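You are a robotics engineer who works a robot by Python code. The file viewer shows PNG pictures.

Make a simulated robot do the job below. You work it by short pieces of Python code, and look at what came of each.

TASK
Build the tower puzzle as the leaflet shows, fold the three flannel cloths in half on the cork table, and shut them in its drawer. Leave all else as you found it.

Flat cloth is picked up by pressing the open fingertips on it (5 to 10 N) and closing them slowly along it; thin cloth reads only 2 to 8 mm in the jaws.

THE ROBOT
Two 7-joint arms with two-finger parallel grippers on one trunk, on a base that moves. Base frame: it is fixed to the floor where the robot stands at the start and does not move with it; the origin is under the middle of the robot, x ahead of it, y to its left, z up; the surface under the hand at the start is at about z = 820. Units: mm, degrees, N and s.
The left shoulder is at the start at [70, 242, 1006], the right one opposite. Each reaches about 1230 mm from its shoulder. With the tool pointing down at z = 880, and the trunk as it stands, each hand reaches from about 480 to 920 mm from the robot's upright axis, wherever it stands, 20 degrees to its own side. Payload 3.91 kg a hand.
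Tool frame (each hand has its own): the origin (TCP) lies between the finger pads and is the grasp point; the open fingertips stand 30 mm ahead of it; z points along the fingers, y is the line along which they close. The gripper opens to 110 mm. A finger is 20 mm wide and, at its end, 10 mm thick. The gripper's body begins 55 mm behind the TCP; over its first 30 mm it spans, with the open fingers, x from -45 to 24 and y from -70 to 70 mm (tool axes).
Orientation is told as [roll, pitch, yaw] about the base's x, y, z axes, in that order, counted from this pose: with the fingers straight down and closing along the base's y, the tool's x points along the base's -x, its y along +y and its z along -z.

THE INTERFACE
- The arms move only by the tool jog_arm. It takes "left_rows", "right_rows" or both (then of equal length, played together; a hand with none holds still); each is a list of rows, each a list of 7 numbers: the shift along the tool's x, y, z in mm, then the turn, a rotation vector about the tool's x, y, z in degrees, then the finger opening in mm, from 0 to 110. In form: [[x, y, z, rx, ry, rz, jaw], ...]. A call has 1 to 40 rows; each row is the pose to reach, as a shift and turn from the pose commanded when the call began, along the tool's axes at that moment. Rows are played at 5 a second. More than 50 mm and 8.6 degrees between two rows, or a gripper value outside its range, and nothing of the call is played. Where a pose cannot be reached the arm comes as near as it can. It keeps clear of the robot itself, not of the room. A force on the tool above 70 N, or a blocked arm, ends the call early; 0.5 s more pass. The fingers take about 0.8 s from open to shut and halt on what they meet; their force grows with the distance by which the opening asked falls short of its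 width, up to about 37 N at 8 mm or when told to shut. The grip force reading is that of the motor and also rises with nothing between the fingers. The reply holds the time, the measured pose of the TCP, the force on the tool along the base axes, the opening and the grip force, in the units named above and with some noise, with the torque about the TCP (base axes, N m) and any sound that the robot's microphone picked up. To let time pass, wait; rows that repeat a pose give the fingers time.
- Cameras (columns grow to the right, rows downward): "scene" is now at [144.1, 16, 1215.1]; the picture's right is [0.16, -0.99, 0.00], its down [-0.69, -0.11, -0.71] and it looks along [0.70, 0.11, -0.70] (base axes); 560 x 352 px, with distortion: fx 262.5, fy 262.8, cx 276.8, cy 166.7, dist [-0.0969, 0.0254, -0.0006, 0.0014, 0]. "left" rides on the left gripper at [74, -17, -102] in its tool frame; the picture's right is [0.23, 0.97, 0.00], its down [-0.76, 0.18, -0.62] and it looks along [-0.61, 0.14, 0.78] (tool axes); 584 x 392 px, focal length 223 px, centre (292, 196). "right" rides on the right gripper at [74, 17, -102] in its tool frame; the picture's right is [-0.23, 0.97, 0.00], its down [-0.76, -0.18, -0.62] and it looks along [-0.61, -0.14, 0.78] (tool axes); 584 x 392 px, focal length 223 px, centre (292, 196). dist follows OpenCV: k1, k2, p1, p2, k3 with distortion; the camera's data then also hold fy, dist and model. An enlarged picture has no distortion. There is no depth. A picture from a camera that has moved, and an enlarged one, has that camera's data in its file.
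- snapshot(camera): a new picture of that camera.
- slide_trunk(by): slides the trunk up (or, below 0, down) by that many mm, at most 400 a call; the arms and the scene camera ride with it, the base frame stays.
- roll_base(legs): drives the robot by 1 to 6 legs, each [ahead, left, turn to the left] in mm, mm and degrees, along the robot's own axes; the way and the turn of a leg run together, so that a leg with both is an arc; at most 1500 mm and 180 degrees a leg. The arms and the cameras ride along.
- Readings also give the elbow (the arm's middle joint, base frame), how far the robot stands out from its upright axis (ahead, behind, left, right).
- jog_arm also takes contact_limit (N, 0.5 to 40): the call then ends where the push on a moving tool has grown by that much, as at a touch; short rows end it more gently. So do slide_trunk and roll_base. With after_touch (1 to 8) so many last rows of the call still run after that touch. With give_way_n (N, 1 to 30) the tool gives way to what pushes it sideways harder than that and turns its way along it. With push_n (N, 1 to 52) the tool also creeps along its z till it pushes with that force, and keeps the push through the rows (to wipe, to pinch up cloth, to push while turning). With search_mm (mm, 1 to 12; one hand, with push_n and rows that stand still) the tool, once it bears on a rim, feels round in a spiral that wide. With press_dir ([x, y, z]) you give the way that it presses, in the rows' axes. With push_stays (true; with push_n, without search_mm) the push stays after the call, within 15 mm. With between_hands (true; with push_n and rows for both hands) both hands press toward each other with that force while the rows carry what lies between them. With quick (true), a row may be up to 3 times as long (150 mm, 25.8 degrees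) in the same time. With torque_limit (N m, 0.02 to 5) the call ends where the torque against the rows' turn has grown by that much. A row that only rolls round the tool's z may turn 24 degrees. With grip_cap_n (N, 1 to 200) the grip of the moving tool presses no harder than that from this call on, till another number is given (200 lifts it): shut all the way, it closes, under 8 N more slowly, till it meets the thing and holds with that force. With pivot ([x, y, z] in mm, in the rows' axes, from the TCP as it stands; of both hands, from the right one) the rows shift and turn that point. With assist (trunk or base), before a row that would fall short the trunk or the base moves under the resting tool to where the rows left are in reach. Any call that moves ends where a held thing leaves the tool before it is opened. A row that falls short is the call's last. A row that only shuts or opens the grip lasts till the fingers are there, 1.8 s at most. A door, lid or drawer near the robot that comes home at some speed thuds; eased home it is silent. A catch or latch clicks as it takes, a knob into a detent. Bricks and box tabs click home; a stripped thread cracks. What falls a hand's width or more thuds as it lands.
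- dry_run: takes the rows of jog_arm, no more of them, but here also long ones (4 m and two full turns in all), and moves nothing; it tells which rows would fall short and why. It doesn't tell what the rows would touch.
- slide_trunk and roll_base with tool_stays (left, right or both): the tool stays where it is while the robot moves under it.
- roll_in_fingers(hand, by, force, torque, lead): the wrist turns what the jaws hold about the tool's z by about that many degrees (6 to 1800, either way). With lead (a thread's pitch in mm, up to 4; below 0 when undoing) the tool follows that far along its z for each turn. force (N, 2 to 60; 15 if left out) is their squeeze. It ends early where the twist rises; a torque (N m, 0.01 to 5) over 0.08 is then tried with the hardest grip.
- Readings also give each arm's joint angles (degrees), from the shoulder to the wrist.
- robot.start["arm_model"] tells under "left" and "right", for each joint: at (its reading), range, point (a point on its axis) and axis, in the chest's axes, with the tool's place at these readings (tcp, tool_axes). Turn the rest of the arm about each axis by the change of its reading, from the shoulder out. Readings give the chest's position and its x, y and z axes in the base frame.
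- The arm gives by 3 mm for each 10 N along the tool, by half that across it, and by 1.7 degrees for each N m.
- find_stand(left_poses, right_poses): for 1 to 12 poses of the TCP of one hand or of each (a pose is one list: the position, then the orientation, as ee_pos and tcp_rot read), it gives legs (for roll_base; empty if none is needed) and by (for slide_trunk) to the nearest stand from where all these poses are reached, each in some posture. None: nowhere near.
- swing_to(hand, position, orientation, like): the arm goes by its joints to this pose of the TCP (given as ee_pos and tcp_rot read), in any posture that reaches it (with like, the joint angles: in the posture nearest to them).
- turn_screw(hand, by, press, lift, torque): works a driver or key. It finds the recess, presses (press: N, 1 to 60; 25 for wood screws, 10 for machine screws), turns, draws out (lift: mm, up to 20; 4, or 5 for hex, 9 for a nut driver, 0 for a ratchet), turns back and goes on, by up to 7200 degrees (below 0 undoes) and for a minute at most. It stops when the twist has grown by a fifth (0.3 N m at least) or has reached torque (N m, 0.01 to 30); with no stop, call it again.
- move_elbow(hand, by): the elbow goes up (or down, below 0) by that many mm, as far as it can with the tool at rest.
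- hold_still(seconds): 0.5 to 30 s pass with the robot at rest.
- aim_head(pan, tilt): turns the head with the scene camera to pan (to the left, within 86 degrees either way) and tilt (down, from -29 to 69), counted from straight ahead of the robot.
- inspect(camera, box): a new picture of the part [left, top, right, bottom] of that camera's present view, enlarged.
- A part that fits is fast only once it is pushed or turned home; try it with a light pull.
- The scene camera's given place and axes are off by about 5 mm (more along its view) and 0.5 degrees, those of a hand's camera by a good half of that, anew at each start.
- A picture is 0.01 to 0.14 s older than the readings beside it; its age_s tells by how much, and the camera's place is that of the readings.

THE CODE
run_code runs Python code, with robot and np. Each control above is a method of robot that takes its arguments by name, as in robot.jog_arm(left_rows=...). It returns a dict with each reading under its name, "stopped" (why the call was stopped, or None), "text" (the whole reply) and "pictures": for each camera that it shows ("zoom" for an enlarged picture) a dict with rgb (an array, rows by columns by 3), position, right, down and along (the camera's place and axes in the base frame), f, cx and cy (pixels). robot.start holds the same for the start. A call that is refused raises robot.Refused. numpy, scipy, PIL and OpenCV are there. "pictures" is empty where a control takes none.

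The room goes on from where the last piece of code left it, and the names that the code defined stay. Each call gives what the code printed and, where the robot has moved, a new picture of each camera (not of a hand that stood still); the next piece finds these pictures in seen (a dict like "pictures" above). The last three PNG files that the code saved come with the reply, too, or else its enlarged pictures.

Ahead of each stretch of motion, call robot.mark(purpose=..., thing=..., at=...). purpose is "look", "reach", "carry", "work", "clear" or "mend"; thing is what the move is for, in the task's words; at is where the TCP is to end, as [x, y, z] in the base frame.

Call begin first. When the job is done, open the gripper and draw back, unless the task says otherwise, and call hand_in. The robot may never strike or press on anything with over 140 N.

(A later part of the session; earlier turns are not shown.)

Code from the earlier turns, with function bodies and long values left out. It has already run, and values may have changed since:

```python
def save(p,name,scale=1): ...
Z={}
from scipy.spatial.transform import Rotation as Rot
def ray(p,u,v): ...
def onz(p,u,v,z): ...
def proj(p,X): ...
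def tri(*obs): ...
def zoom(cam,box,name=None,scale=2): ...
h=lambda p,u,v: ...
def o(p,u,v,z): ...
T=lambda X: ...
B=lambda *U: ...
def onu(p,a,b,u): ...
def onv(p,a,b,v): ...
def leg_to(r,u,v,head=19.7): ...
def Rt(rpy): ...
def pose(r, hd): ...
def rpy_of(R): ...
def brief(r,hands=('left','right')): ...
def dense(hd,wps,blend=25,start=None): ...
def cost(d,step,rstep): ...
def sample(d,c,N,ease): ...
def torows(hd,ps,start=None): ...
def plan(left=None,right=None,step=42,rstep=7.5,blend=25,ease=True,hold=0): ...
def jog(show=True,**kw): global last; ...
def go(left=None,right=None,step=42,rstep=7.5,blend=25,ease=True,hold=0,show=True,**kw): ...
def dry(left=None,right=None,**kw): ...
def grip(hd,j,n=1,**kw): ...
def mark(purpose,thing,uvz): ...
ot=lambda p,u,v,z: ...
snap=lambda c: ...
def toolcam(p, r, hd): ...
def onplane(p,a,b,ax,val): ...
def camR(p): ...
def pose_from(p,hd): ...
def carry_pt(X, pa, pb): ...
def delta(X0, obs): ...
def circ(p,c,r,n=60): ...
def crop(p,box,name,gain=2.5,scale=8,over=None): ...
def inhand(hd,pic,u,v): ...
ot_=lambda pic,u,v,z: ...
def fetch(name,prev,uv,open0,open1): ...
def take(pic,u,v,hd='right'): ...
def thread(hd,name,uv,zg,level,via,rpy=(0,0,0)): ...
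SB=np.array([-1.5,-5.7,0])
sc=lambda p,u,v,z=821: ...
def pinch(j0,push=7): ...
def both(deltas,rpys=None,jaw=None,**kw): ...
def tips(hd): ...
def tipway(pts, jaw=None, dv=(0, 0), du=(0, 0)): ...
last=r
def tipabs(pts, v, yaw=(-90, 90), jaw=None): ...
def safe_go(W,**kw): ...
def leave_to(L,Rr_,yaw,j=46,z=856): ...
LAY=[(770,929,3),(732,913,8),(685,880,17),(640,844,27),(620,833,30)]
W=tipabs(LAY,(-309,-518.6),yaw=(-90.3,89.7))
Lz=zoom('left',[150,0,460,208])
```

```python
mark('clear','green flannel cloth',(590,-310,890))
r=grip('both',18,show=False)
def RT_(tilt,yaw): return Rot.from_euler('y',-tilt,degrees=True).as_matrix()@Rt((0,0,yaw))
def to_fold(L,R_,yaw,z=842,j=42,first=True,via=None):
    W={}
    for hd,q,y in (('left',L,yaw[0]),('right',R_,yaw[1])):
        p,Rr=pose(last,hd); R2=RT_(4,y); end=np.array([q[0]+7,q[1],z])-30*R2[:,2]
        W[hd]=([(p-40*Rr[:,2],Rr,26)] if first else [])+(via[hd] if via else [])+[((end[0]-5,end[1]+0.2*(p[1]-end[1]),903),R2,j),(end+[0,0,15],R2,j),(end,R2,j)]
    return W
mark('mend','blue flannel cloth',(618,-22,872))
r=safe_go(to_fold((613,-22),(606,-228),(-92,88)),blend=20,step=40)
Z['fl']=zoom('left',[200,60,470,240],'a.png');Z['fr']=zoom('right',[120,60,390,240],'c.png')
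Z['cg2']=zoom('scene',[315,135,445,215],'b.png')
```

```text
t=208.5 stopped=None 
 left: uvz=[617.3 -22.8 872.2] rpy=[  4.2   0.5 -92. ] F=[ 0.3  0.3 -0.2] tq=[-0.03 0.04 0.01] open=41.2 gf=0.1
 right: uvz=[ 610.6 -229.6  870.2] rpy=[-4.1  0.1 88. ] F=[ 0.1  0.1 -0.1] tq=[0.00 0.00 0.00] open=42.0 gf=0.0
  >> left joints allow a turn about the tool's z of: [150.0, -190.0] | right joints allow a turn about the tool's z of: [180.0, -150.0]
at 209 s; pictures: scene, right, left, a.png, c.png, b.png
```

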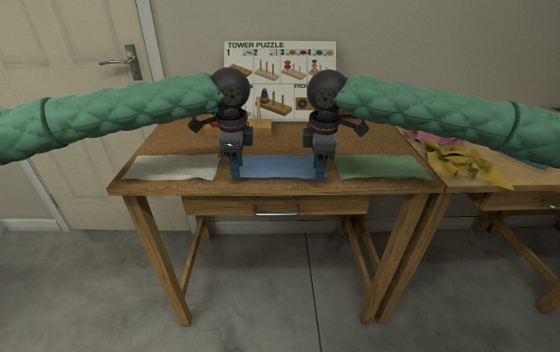

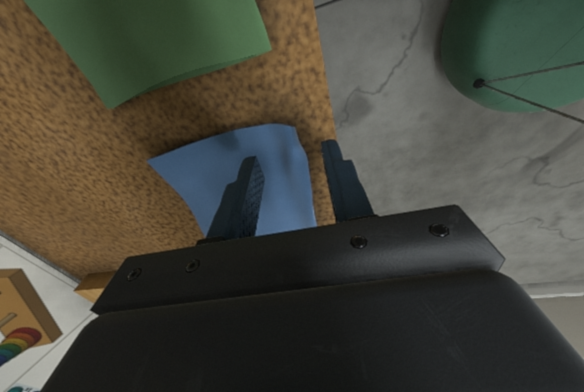

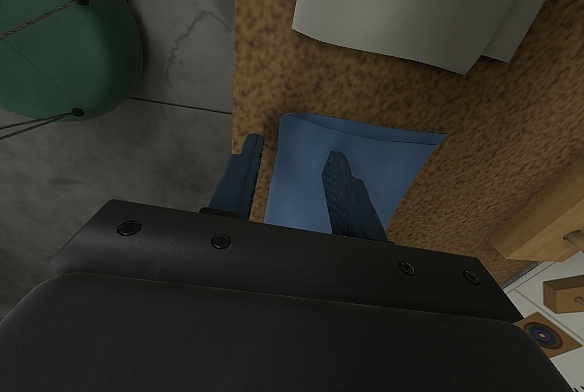

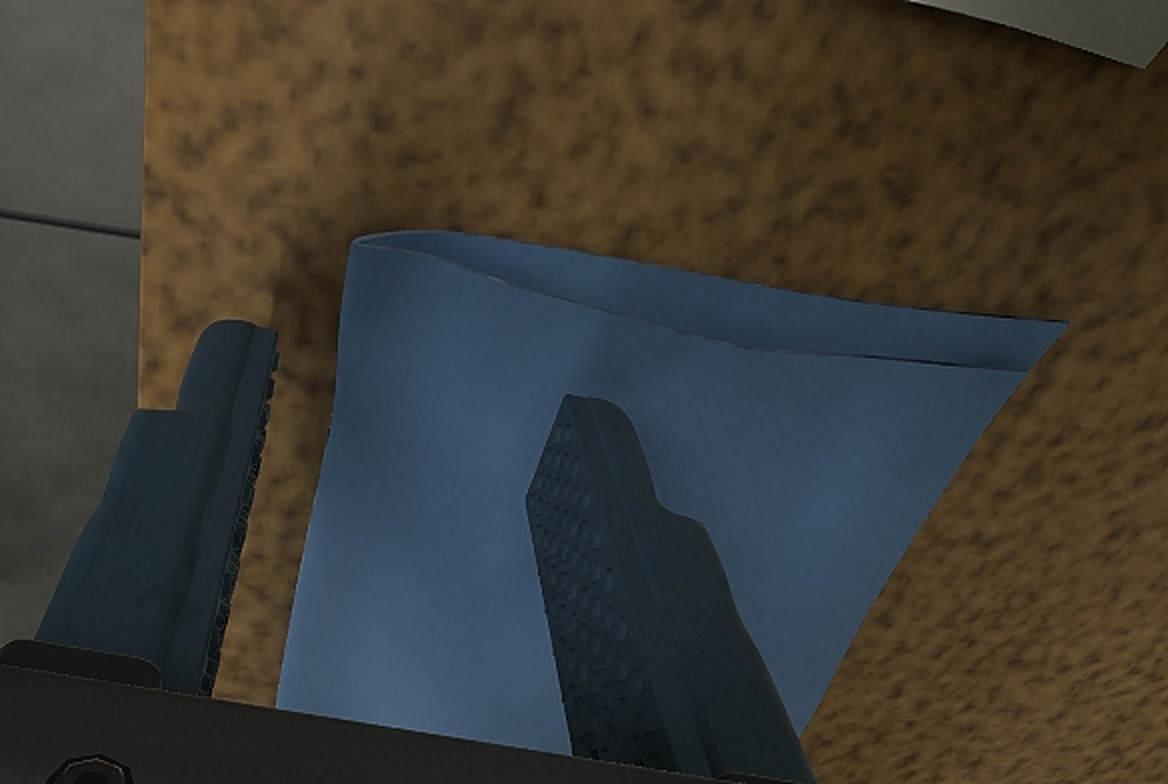

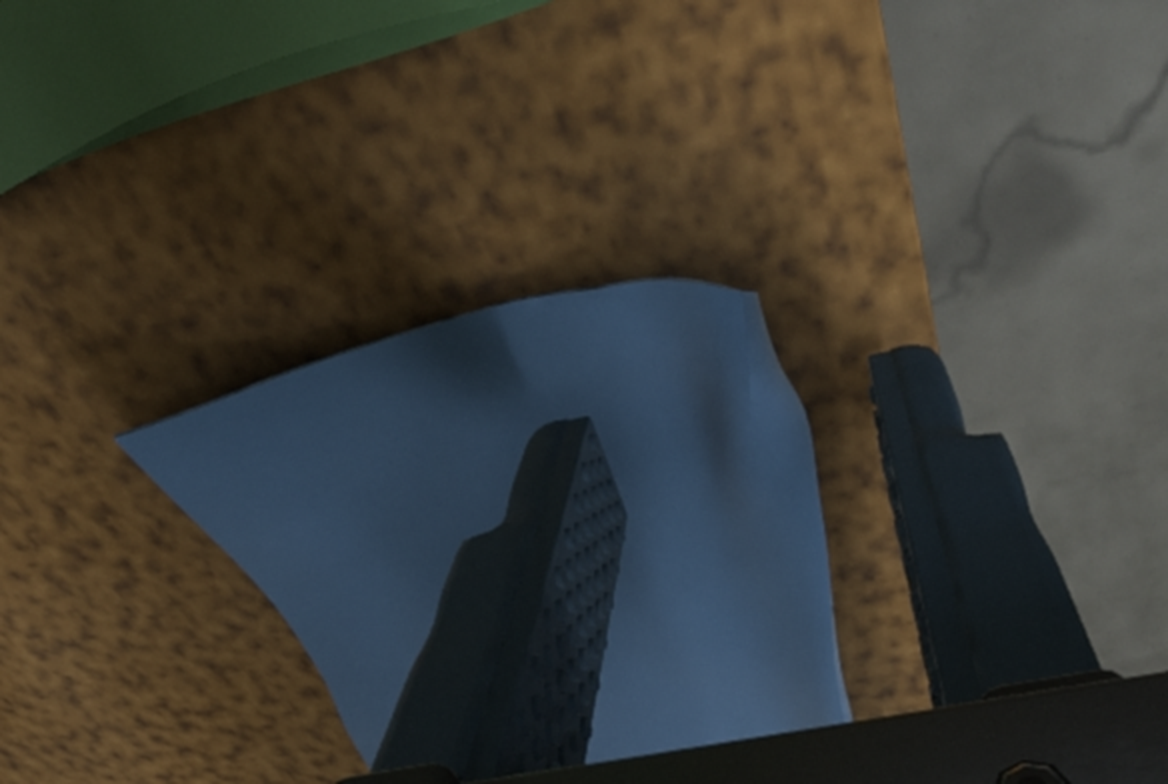

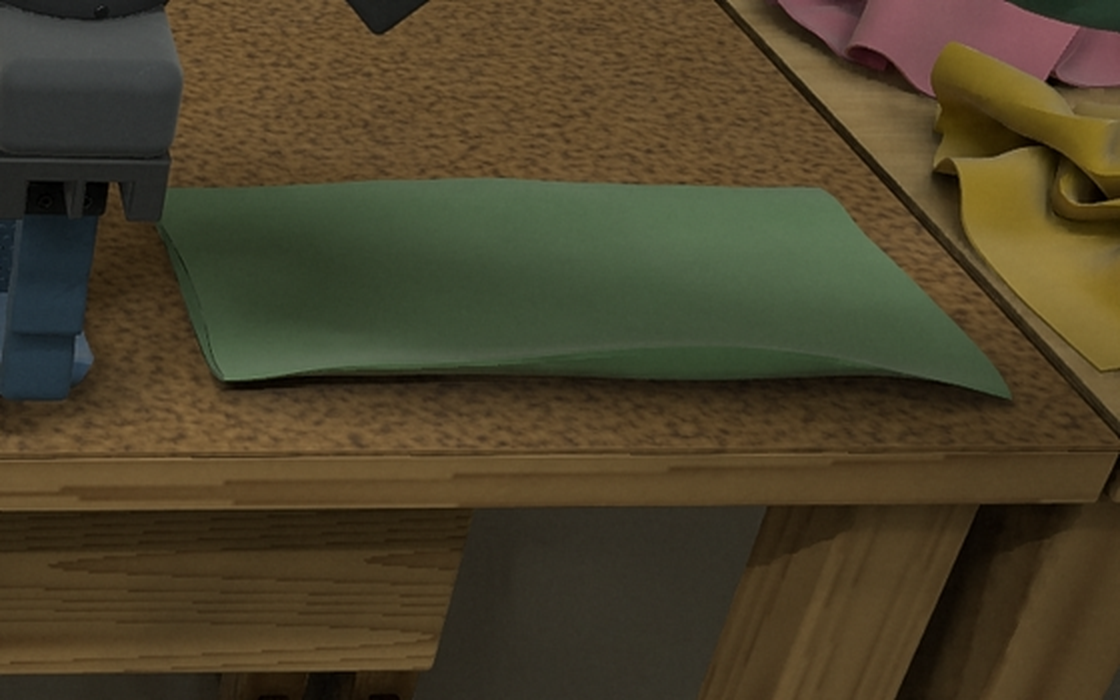

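```python
print('fold L',[ot('fl',*q,826) for q in ((352,243),(334,400),(310,530))],'fold R',[ot('fr',*q,826) for q in ((757,293),(808,420),(825,520))])
print('white corners',T(onz(seen['left'],465,75,825)),T(onz(seen['left'],508,63,822)),T(onz(seen['left'],292,27,826)))
def fold_grip(L,R_,yaw,bite=28,j0=42,push=7,zc=823.3):
    # L,R_: (u of fold edge, v). The far pad stays at bite from the fold; the near finger sweeps in on the table.
    def ps(q,y,j,dz=0):
        th=np.degrees(np.arctan(3.0/(max(j,10)+9))); R2=RT_(th,y)
        ax=R2[:,1]*np.sign(R2[0,1])
        tip=np.array([q[0]+bite,q[1],zc+dz])-ax*(max(j,4)/2)
        return (tip-30*R2[:,2],R2,j)
    H_=(('left',L,yaw[0]),('right',R_,yaw[1]))
    go(**{hd:[ps(q,y,j0,2.5)] for hd,q,y in H_},step=10,show=False)
    rows={}
    for hd,q,y in H_:
        seq=[ps(q,y,j0,2.5)]*3+[ps(q,y,j,2.5) for j in np.arange(j0-4,13.9,-4)]+[ps(q,y,0,2.5)]*2
        rows[hd+'_rows']=torows(hd,seq)
    return jog(**rows,push_n=push)
r=fold_grip((613,-25),(604,-222),(-92,88))
Z['fl']=zoom('left',[200,60,470,240],'a.png');Z['fr']=zoom('right',[120,60,390,240],'c.png')
Z['cb']=zoom('scene',[215,135,345,220],'b.png')
```

```text
fold L [array([608.4,   1.1, 826. ]), array([609.8, -25.5, 826. ]), array([609.5, -52.7, 826. ])] fold R [array([ 607.1, -245.8,  826. ]), array([ 604.3, -222.1,  826. ]), array([ 605.9, -201.2,  826. ])]
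white corners [717.9  45.3 825. ] [743.7  56.3 822. ] [606.3  48.1 826. ]
t=212.3 stopped=None 
 left: uvz=[634.  -25.2 851.8] rpy=[  8.3   0.5 -92.1] F=[-4.7  0.4  6.8] tq=[0.02 0.16 0.02] open=7.8 gf=31.5
 right: uvz=[ 625.1 -220.5  852.4] rpy=[-8.9  0.  88.2] F=[-2.5  0.8  4.2] tq=[0.04 0.04 0.02] open=4.9 gf=6.6
  >> left joints allow a turn about the tool's z of: [150.0, -190.0] | right joints allow a turn about the tool's z of: [190.0, -150.0]
at 212 s; pictures: scene, right, left, a.png, c.png, b.png
```

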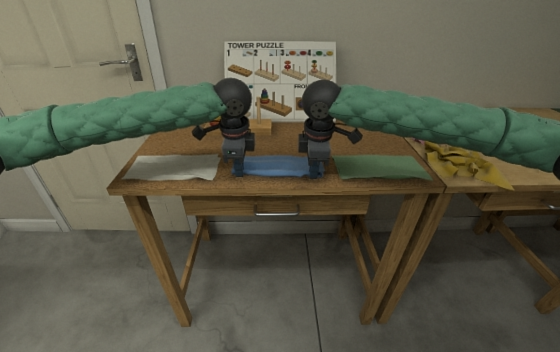

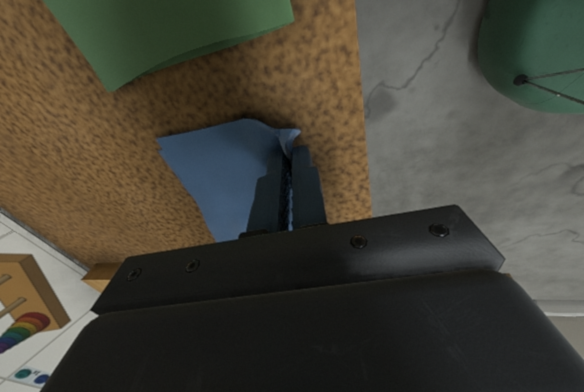

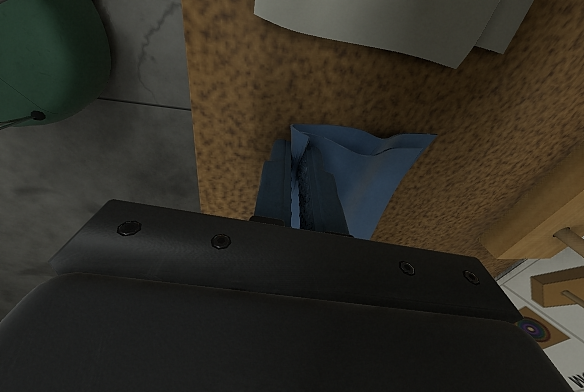

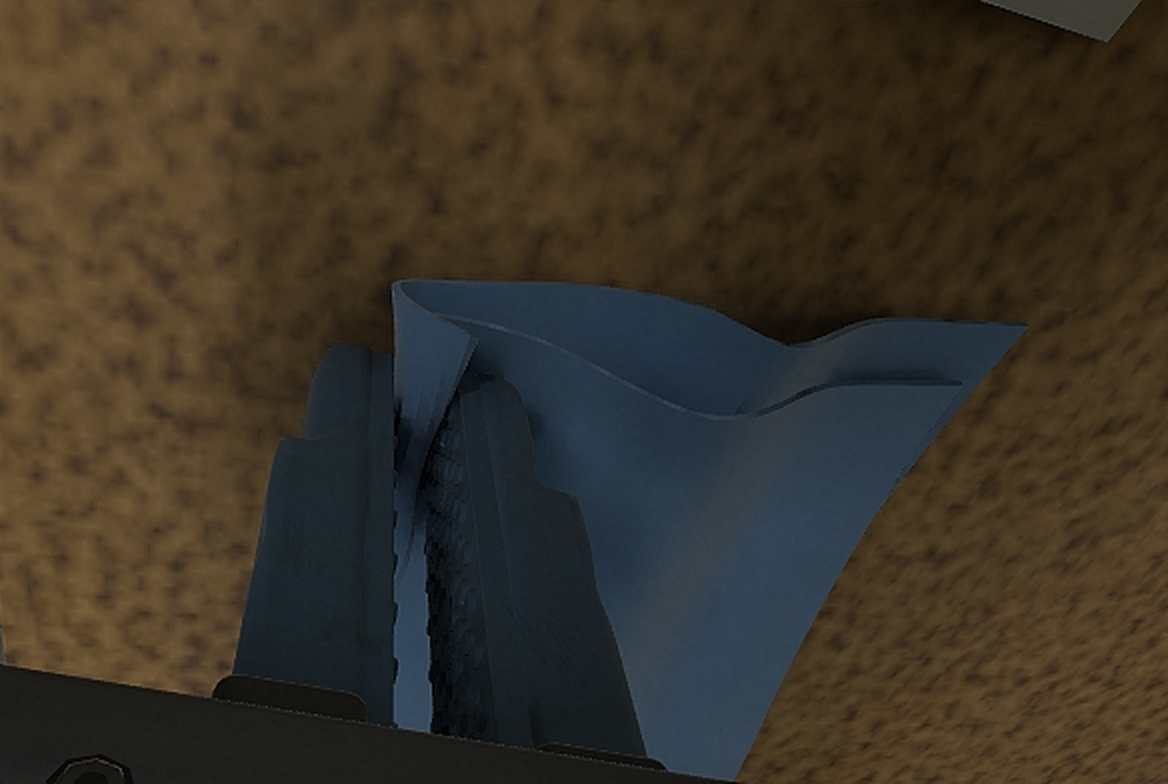

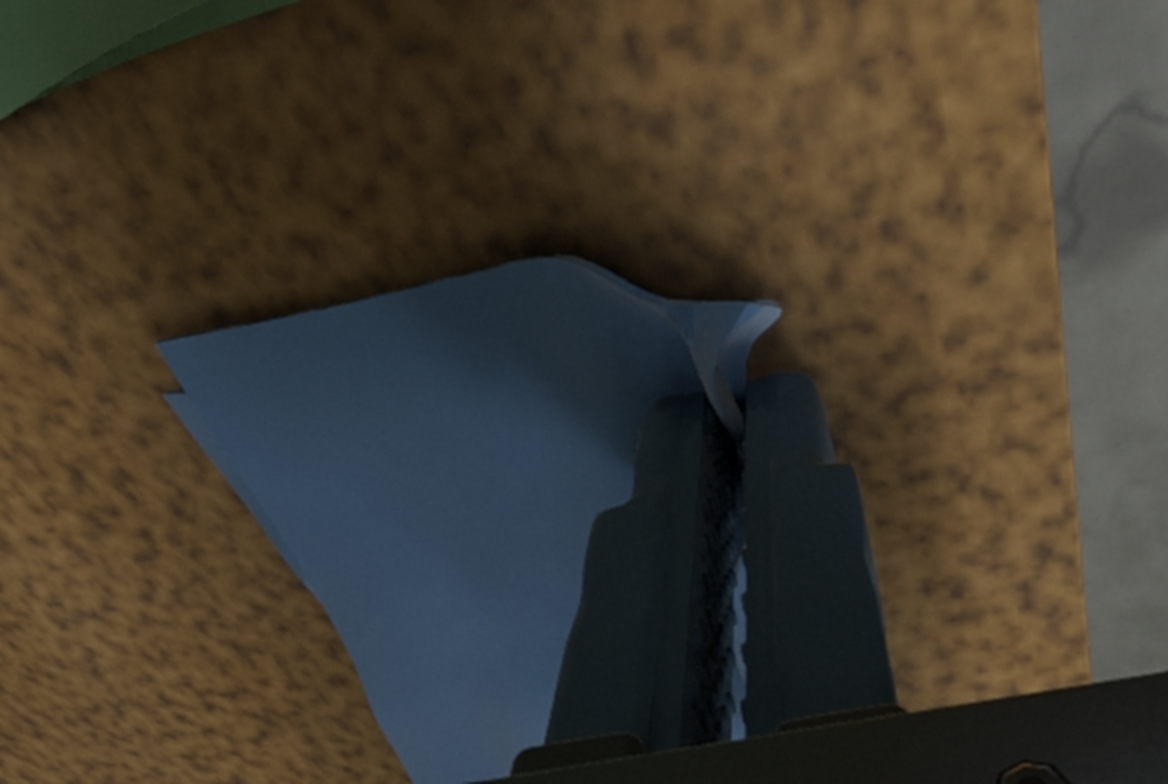

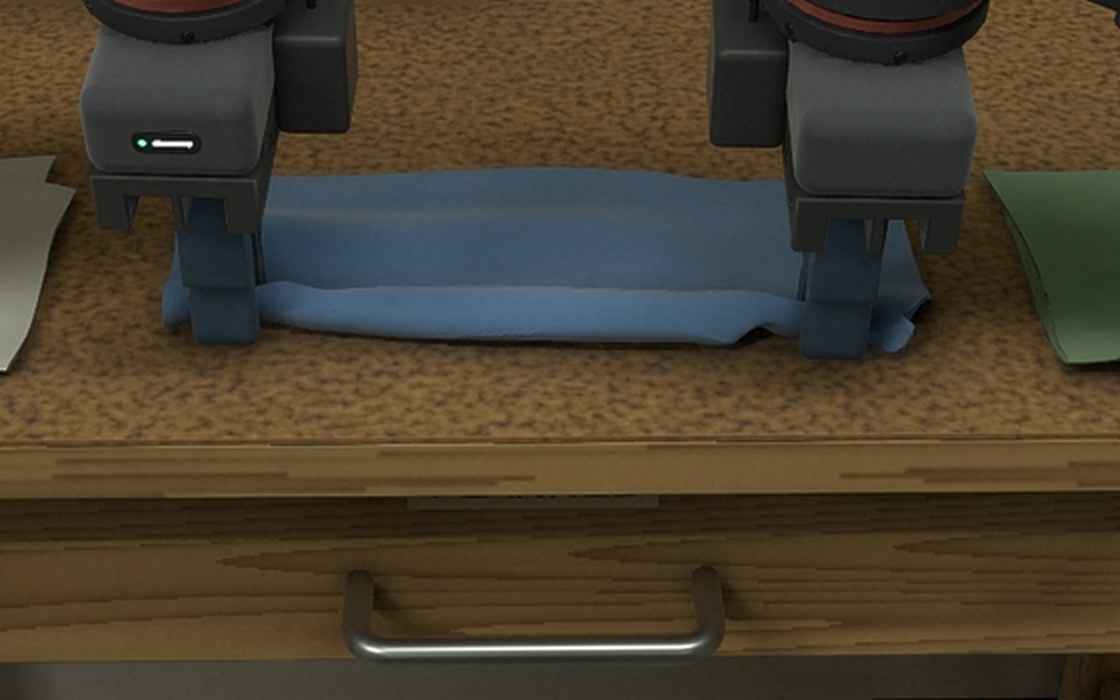

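```python
print(tips('left')[0],tips('right')[0])
W=tipabs([((633,626),834,16),((620,616),834,28)],(-25,-221),yaw=(-91,89))
mark('mend','blue flannel cloth',W['left'][-1][0])
r=safe_go(W,step=9,rstep=5)
Z['fl']=zoom('left',[200,60,470,240],'a.png');Z['fr']=zoom('right',[120,60,390,240],'c.png')
Z['cb']=zoom('scene',[215,135,345,220],'b.png')
```

```text
[638.4 -25.1 822.1] [ 629.8 -220.7  822.8]
t=214.1 stopped=None 
 left: uvz=[607.1 -24.8 858.6] rpy=[ 28.3   0.3 -90.9] F=[ 0.2  0.  -0.1] tq=[-0.04 0.03 -0.03] open=2.9 gf=14.5
 right: uvz=[ 602.7 -221.8  858.3] rpy=[-27.8  -0.6  89.2] F=[-0.5  0.2 -0.5] tq=[0.01 -0.09 0.02] open=2.3 gf=36.9
  >> left joints allow a turn about the tool's z of: [170.0, -200.0] | right joints allow a turn about the tool's z of: [200.0, -170.0]
at 214 s; pictures: scene, right, left, a.png, c.png, b.png
```

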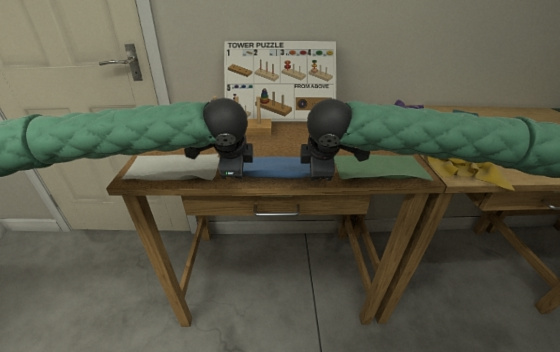

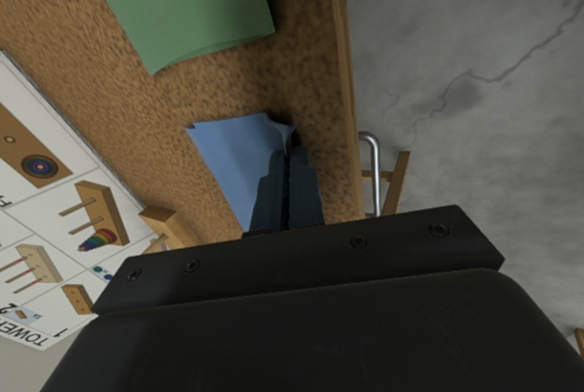

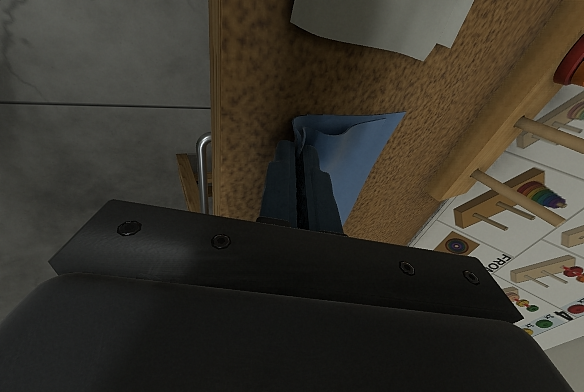

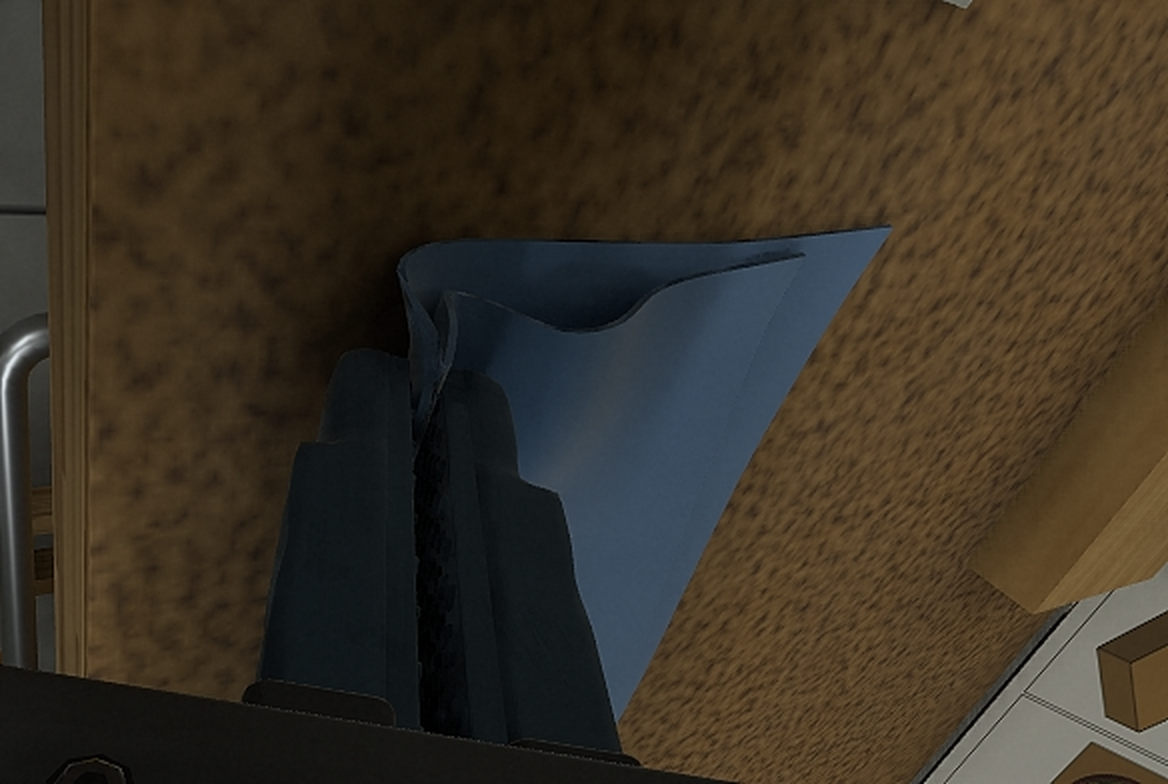

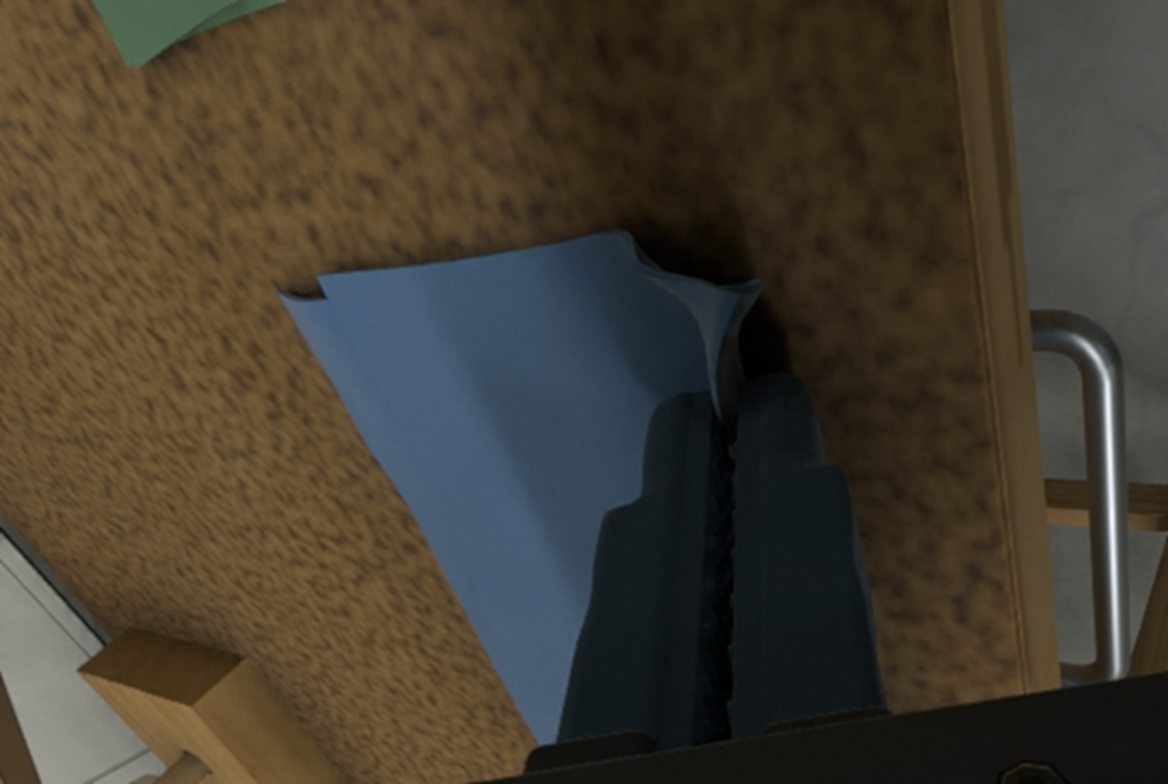

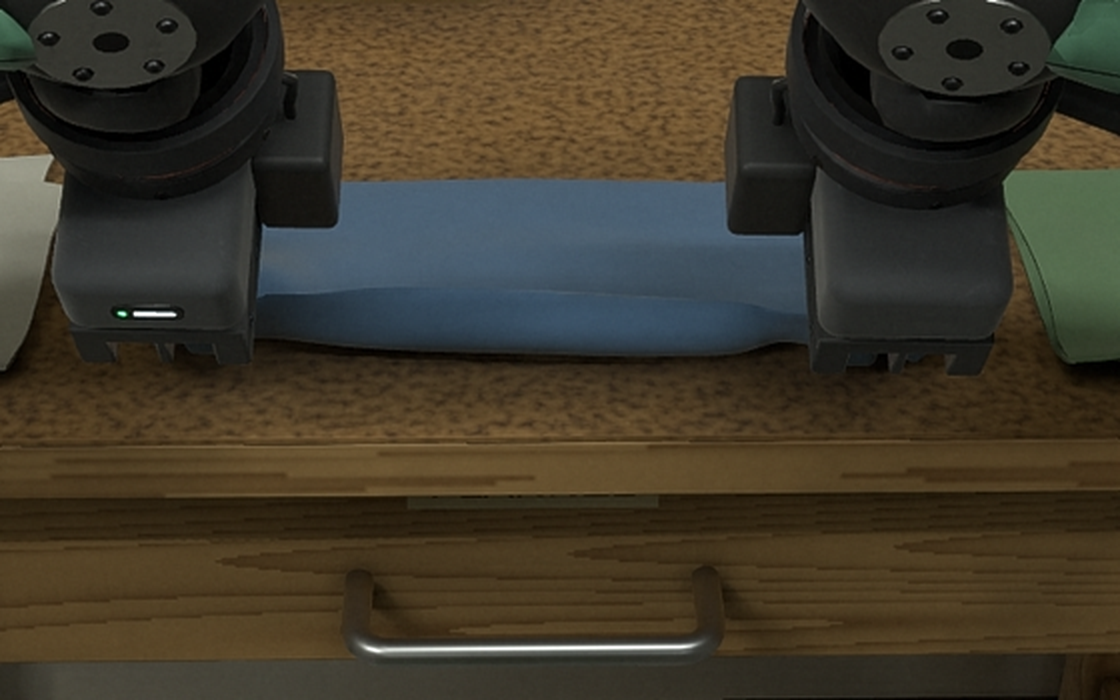

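```python
mark('mend','blue flannel cloth',(690,-30,875))
r=grip('both',20,show=False)
W={}
for hd,v,y in (('left',-32,-90),('right',-215,90)):
    p,Rr=pose(last,hd)
    W[hd]=[(p-32*Rr[:,2],Rr,22),((650,v,895),(0,0,y),16),((680,v,878),(0,0,y),16)]
r=safe_go(W,blend=15,step=25)
Z['fl']=zoom('left',[150,60,450,240],'a.png');Z['fr']=zoom('right',[140,60,440,240],'c.png')
Z['cb']=zoom('scene',[215,135,345,220],'b.png')
```

```text
t=217.0 stopped=None 
 left: uvz=[679.3 -31.7 878.6] rpy=[  0.1  -0.1 -89.9] F=[ 0.4 -0.1 -0.3] tq=[0.00 0.04 0.01] open=15.9 gf=0.0
 right: uvz=[ 680.3 -214.6  878.2] rpy=[ 0.   0.  89.9] F=[ 0.3 -0.2  0.2] tq=[0.02 0.03 -0.01] open=17.4 gf=0.0
  >> left joints allow a turn about the tool's z of: [140.0, -190.0] | right joints allow a turn about the tool's z of: [190.0, -140.0]
at 217 s; pictures: scene, right, left, a.png, c.png, b.png
```

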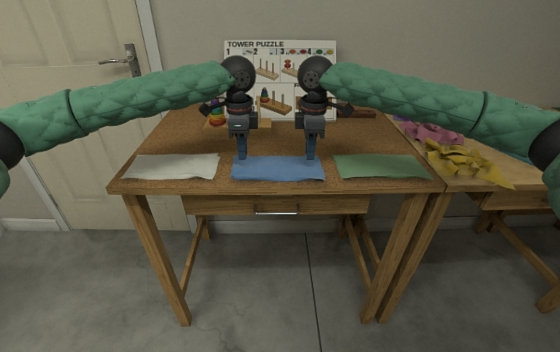

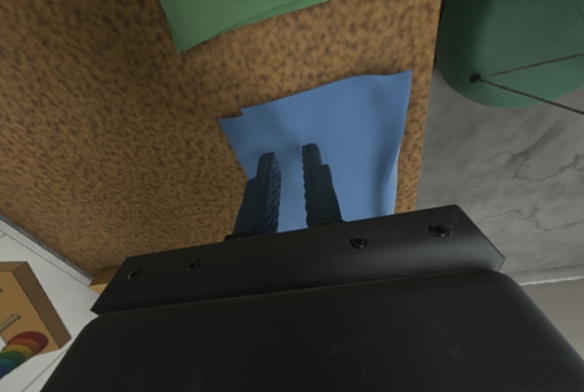

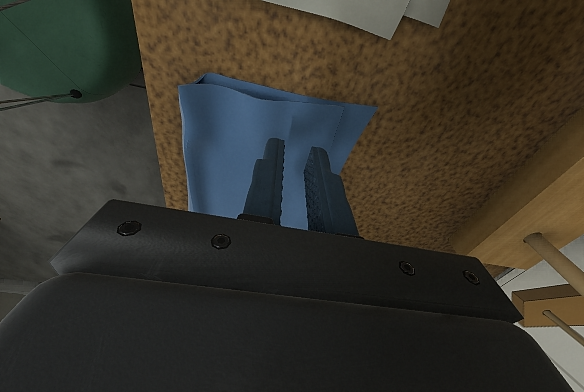

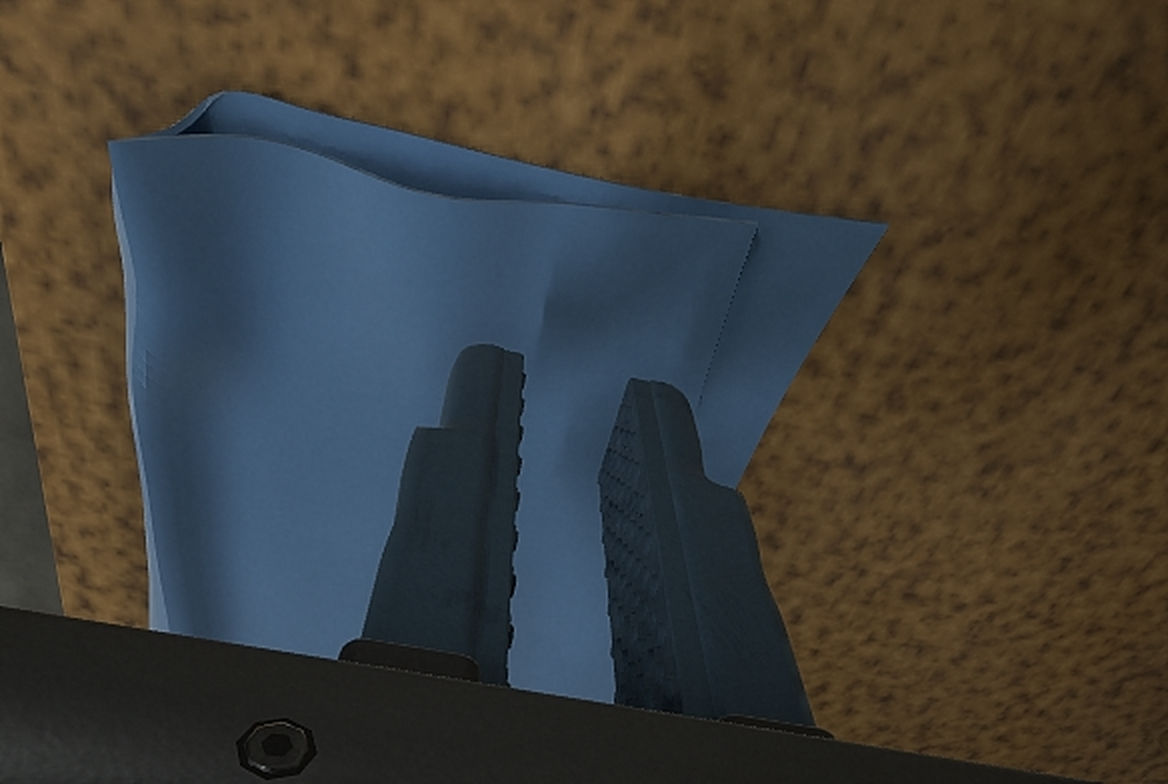

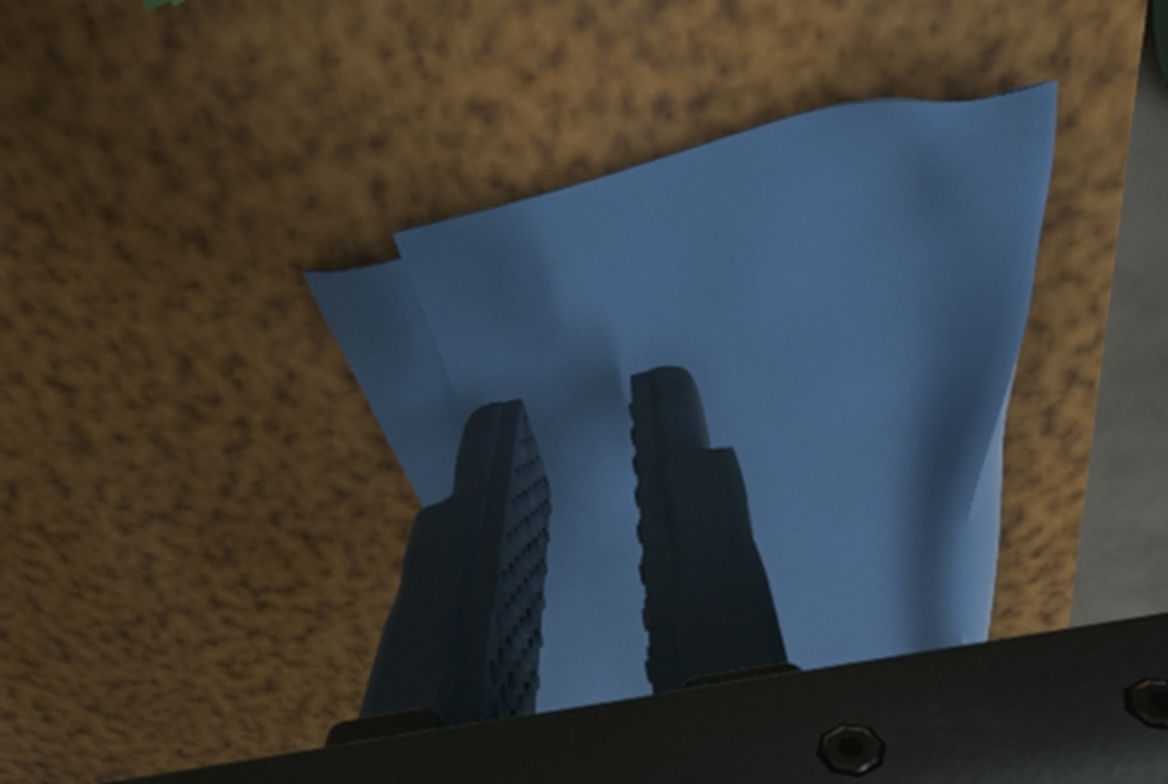

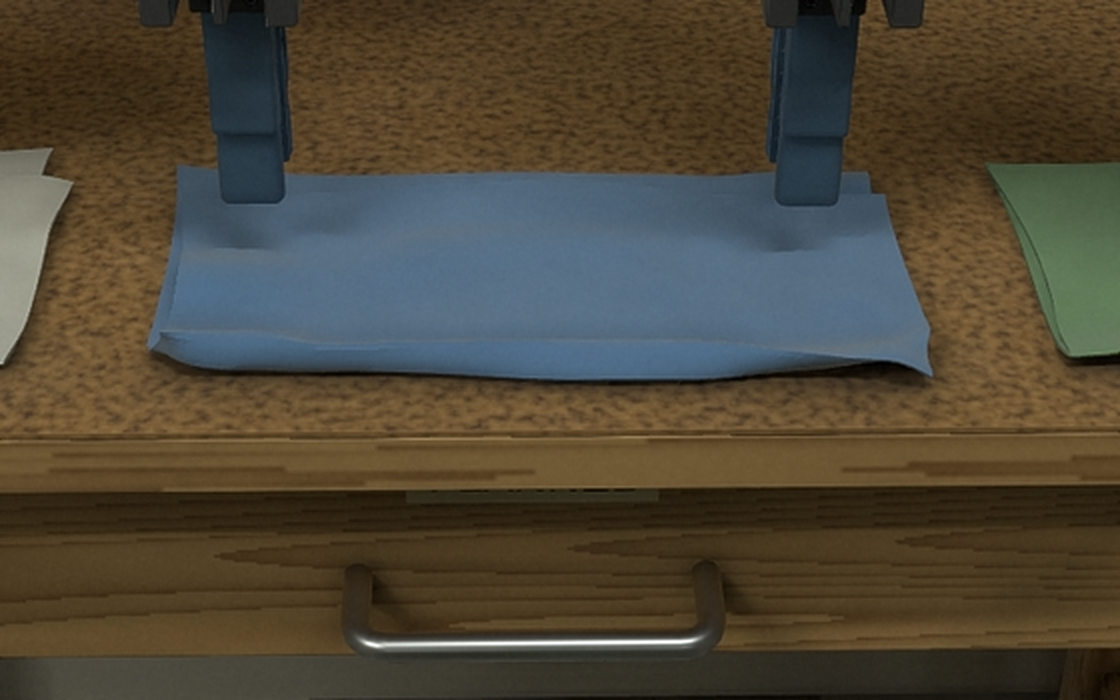

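```python
a,b=ot('fl',757,222,824),ot('fl',888,225,822);c,d=ot('fr',394,234,824),ot('fr',303,271,822);print(a,b,c,d)
print('fold',ot('fl',130,400,828),ot('fr',1003,420,826))
mL,mR=b[0]-a[0],d[0]-c[0];print(mL,mR)
def smooth(L,R_,dL,dR,push=4,j=16):
    W={hd:[((*q,857),(0,0,y),j)] for hd,q,y in (('left',L,-90),('right',R_,90)) if q is not None}
    go(**W,step=14,show=False)
    rows={}
    n=int(np.ceil(max(np.linalg.norm(x) for x in (dL,dR) if x is not None)/5))
    for hd,dd in (('left',dL),('right',dR)):
        if dd is None: continue
        p,Rr=pose(last,hd); dd=np.array([*dd,0.])
        rows[hd+'_rows']=torows(hd,[(p,Rr,j)]*4+[(p+dd*(i+1)/n,Rr,j) for i in range(n)])
    return jog(**rows,push_n=push)
r=smooth((672,-32),(674,-215),(mL+2,0),(mR+2,0))
Z['fl']=zoom('left',[120,60,420,240],'a.png');Z['fr']=zoom('right',[170,60,470,240],'c.png')
Z['cb']=zoom('scene',[215,135,345,220],'b.png')
```

```text
[707.1   4.3 824. ] [730.5   8.7 822. ] [ 708.3 -247.4  824. ] [ 727.6 -244.5  822. ]
fold [599.6 -54.2 828. ] [ 601.8 -185.5  826. ]
23.430628674823993 19.31194550013015
t=220.3 stopped=None 
 left: uvz=[697.4 -32.5 852.6] rpy=[  0.1  -0.1 -89.9] F=[-1.8 -0.5  2.7] tq=[0.00 0.00 0.01] open=15.9 gf=0.2
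 right: uvz=[ 695.  -215.7  853. ] rpy=[ 0.1 -0.1 89.9] F=[-1.8  0.3  3.9] tq=[0.01 0.02 0.00] open=15.1 gf=0.0
  >> left joints allow a turn about the tool's z of: [140.0, -190.0] | right joints allow a turn about the tool's z of: [200.0, -140.0]
at 220 s; pictures: scene, right, left, a.png, c.png, b.png
```

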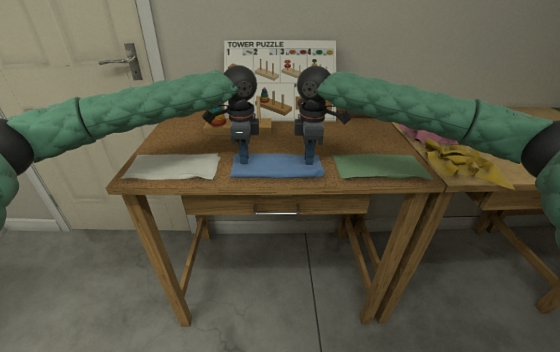

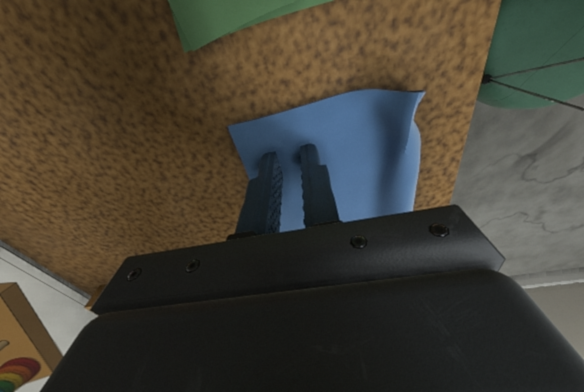

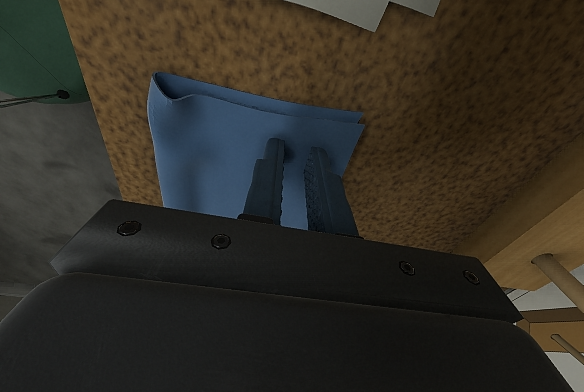

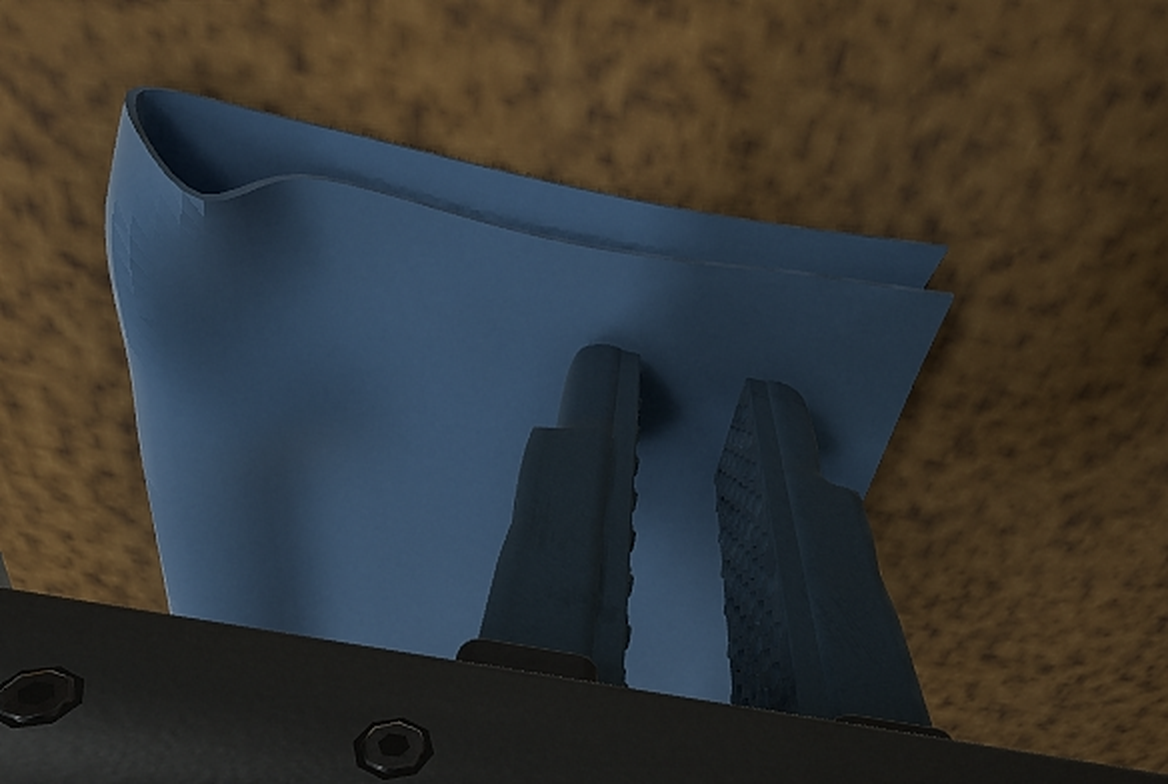

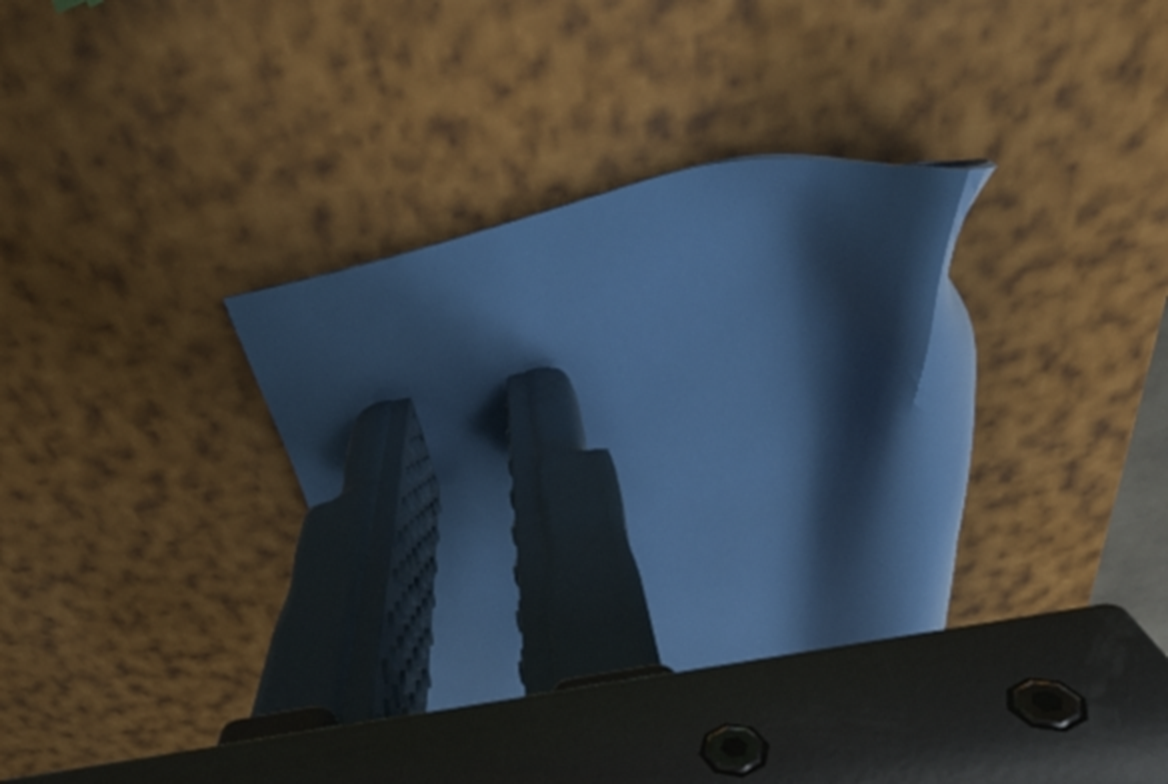

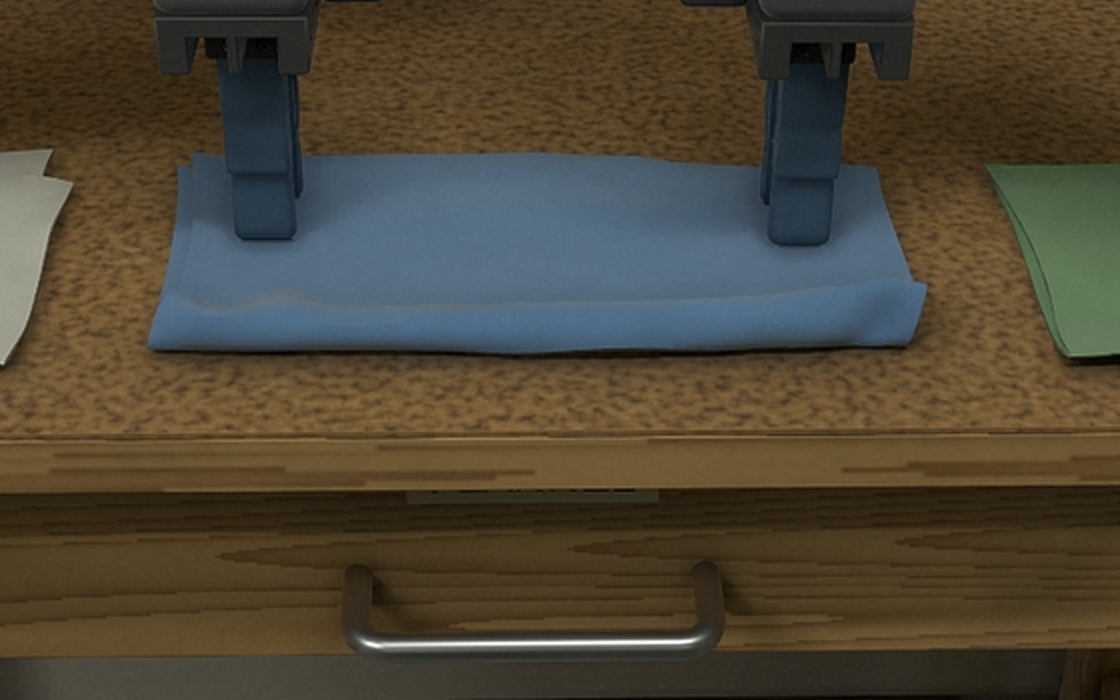

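```python
X,e=tri(h(Z['handle'],570,450),h(Z['cb'],533,641));print('bar',T(X)+SB,e)
X,e=tri(h(Z['handle'],262,352),h(Z['cb'],359,574));print('foot L',T(X)+SB,e)
X,e=tri(h(Z['handle'],818,266),h(Z['cb'],706,572));print('foot R',T(X)+SB,e)
mark('mend','white flannel cloth',(711,78,853))
pl,Rl=pose(last,'left');pr,Rr=pose(last,'right')
r=safe_go(dict(left=[(pl+[0,0,26],Rl,16),((685,70,878),(0,0,-90),16),((685,70,866),)],right=[(pr+[0,0,30],Rr,16),((660,-190,900),None,30)]),blend=12,step=25)
r=smooth((685,70),None,(25,8),None)
Z['fl']=zoom('left',[120,60,420,240],'a.png')
Z['cw3']=zoom('scene',[110,135,345,215],'b.png')
```

```text
bar [ 586.6 -124.6  725.7] [0.07380421462321535, 0.07380421462319611]
foot L [618.  -65.4 727.9] [0.6407892919712572, 0.6407892919710554]
foot R [ 623.6 -185.1  723.8] [0.779293557640812, 0.7792935576407041]
t=222.2 stopped=None 
 left: uvz=[685.6  71.7 864.1] rpy=[  0.1  -0.1 -89.9] F=[ 0.1 -0.1 -0.2] tq=[0.02 0.00 0.02] open=15.9 gf=0.1
 right: uvz=[ 660.  -188.5  898. ] rpy=[ 0.1  0.  90.3] F=[ 0.4 -0.1  0.3] tq=[0.03 0.04 0.00] open=28.4 gf=0.0
  >> left joints allow a turn about the tool's z of: [140.0, -200.0] | right joints allow a turn about the tool's z of: [190.0, -150.0]
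t=225.2 stopped=None 
 left: uvz=[709.6  76.8 852.6] rpy=[  0.    0.2 -90.1] F=[-1.5 -0.9  3.1] tq=[-0.05 0.03 0.00] open=15.9 gf=0.0
  >> left joints allow a turn about the tool's z of: [130.0, -200.0]
at 225 s; pictures: scene, right, left, a.png, b.png
```

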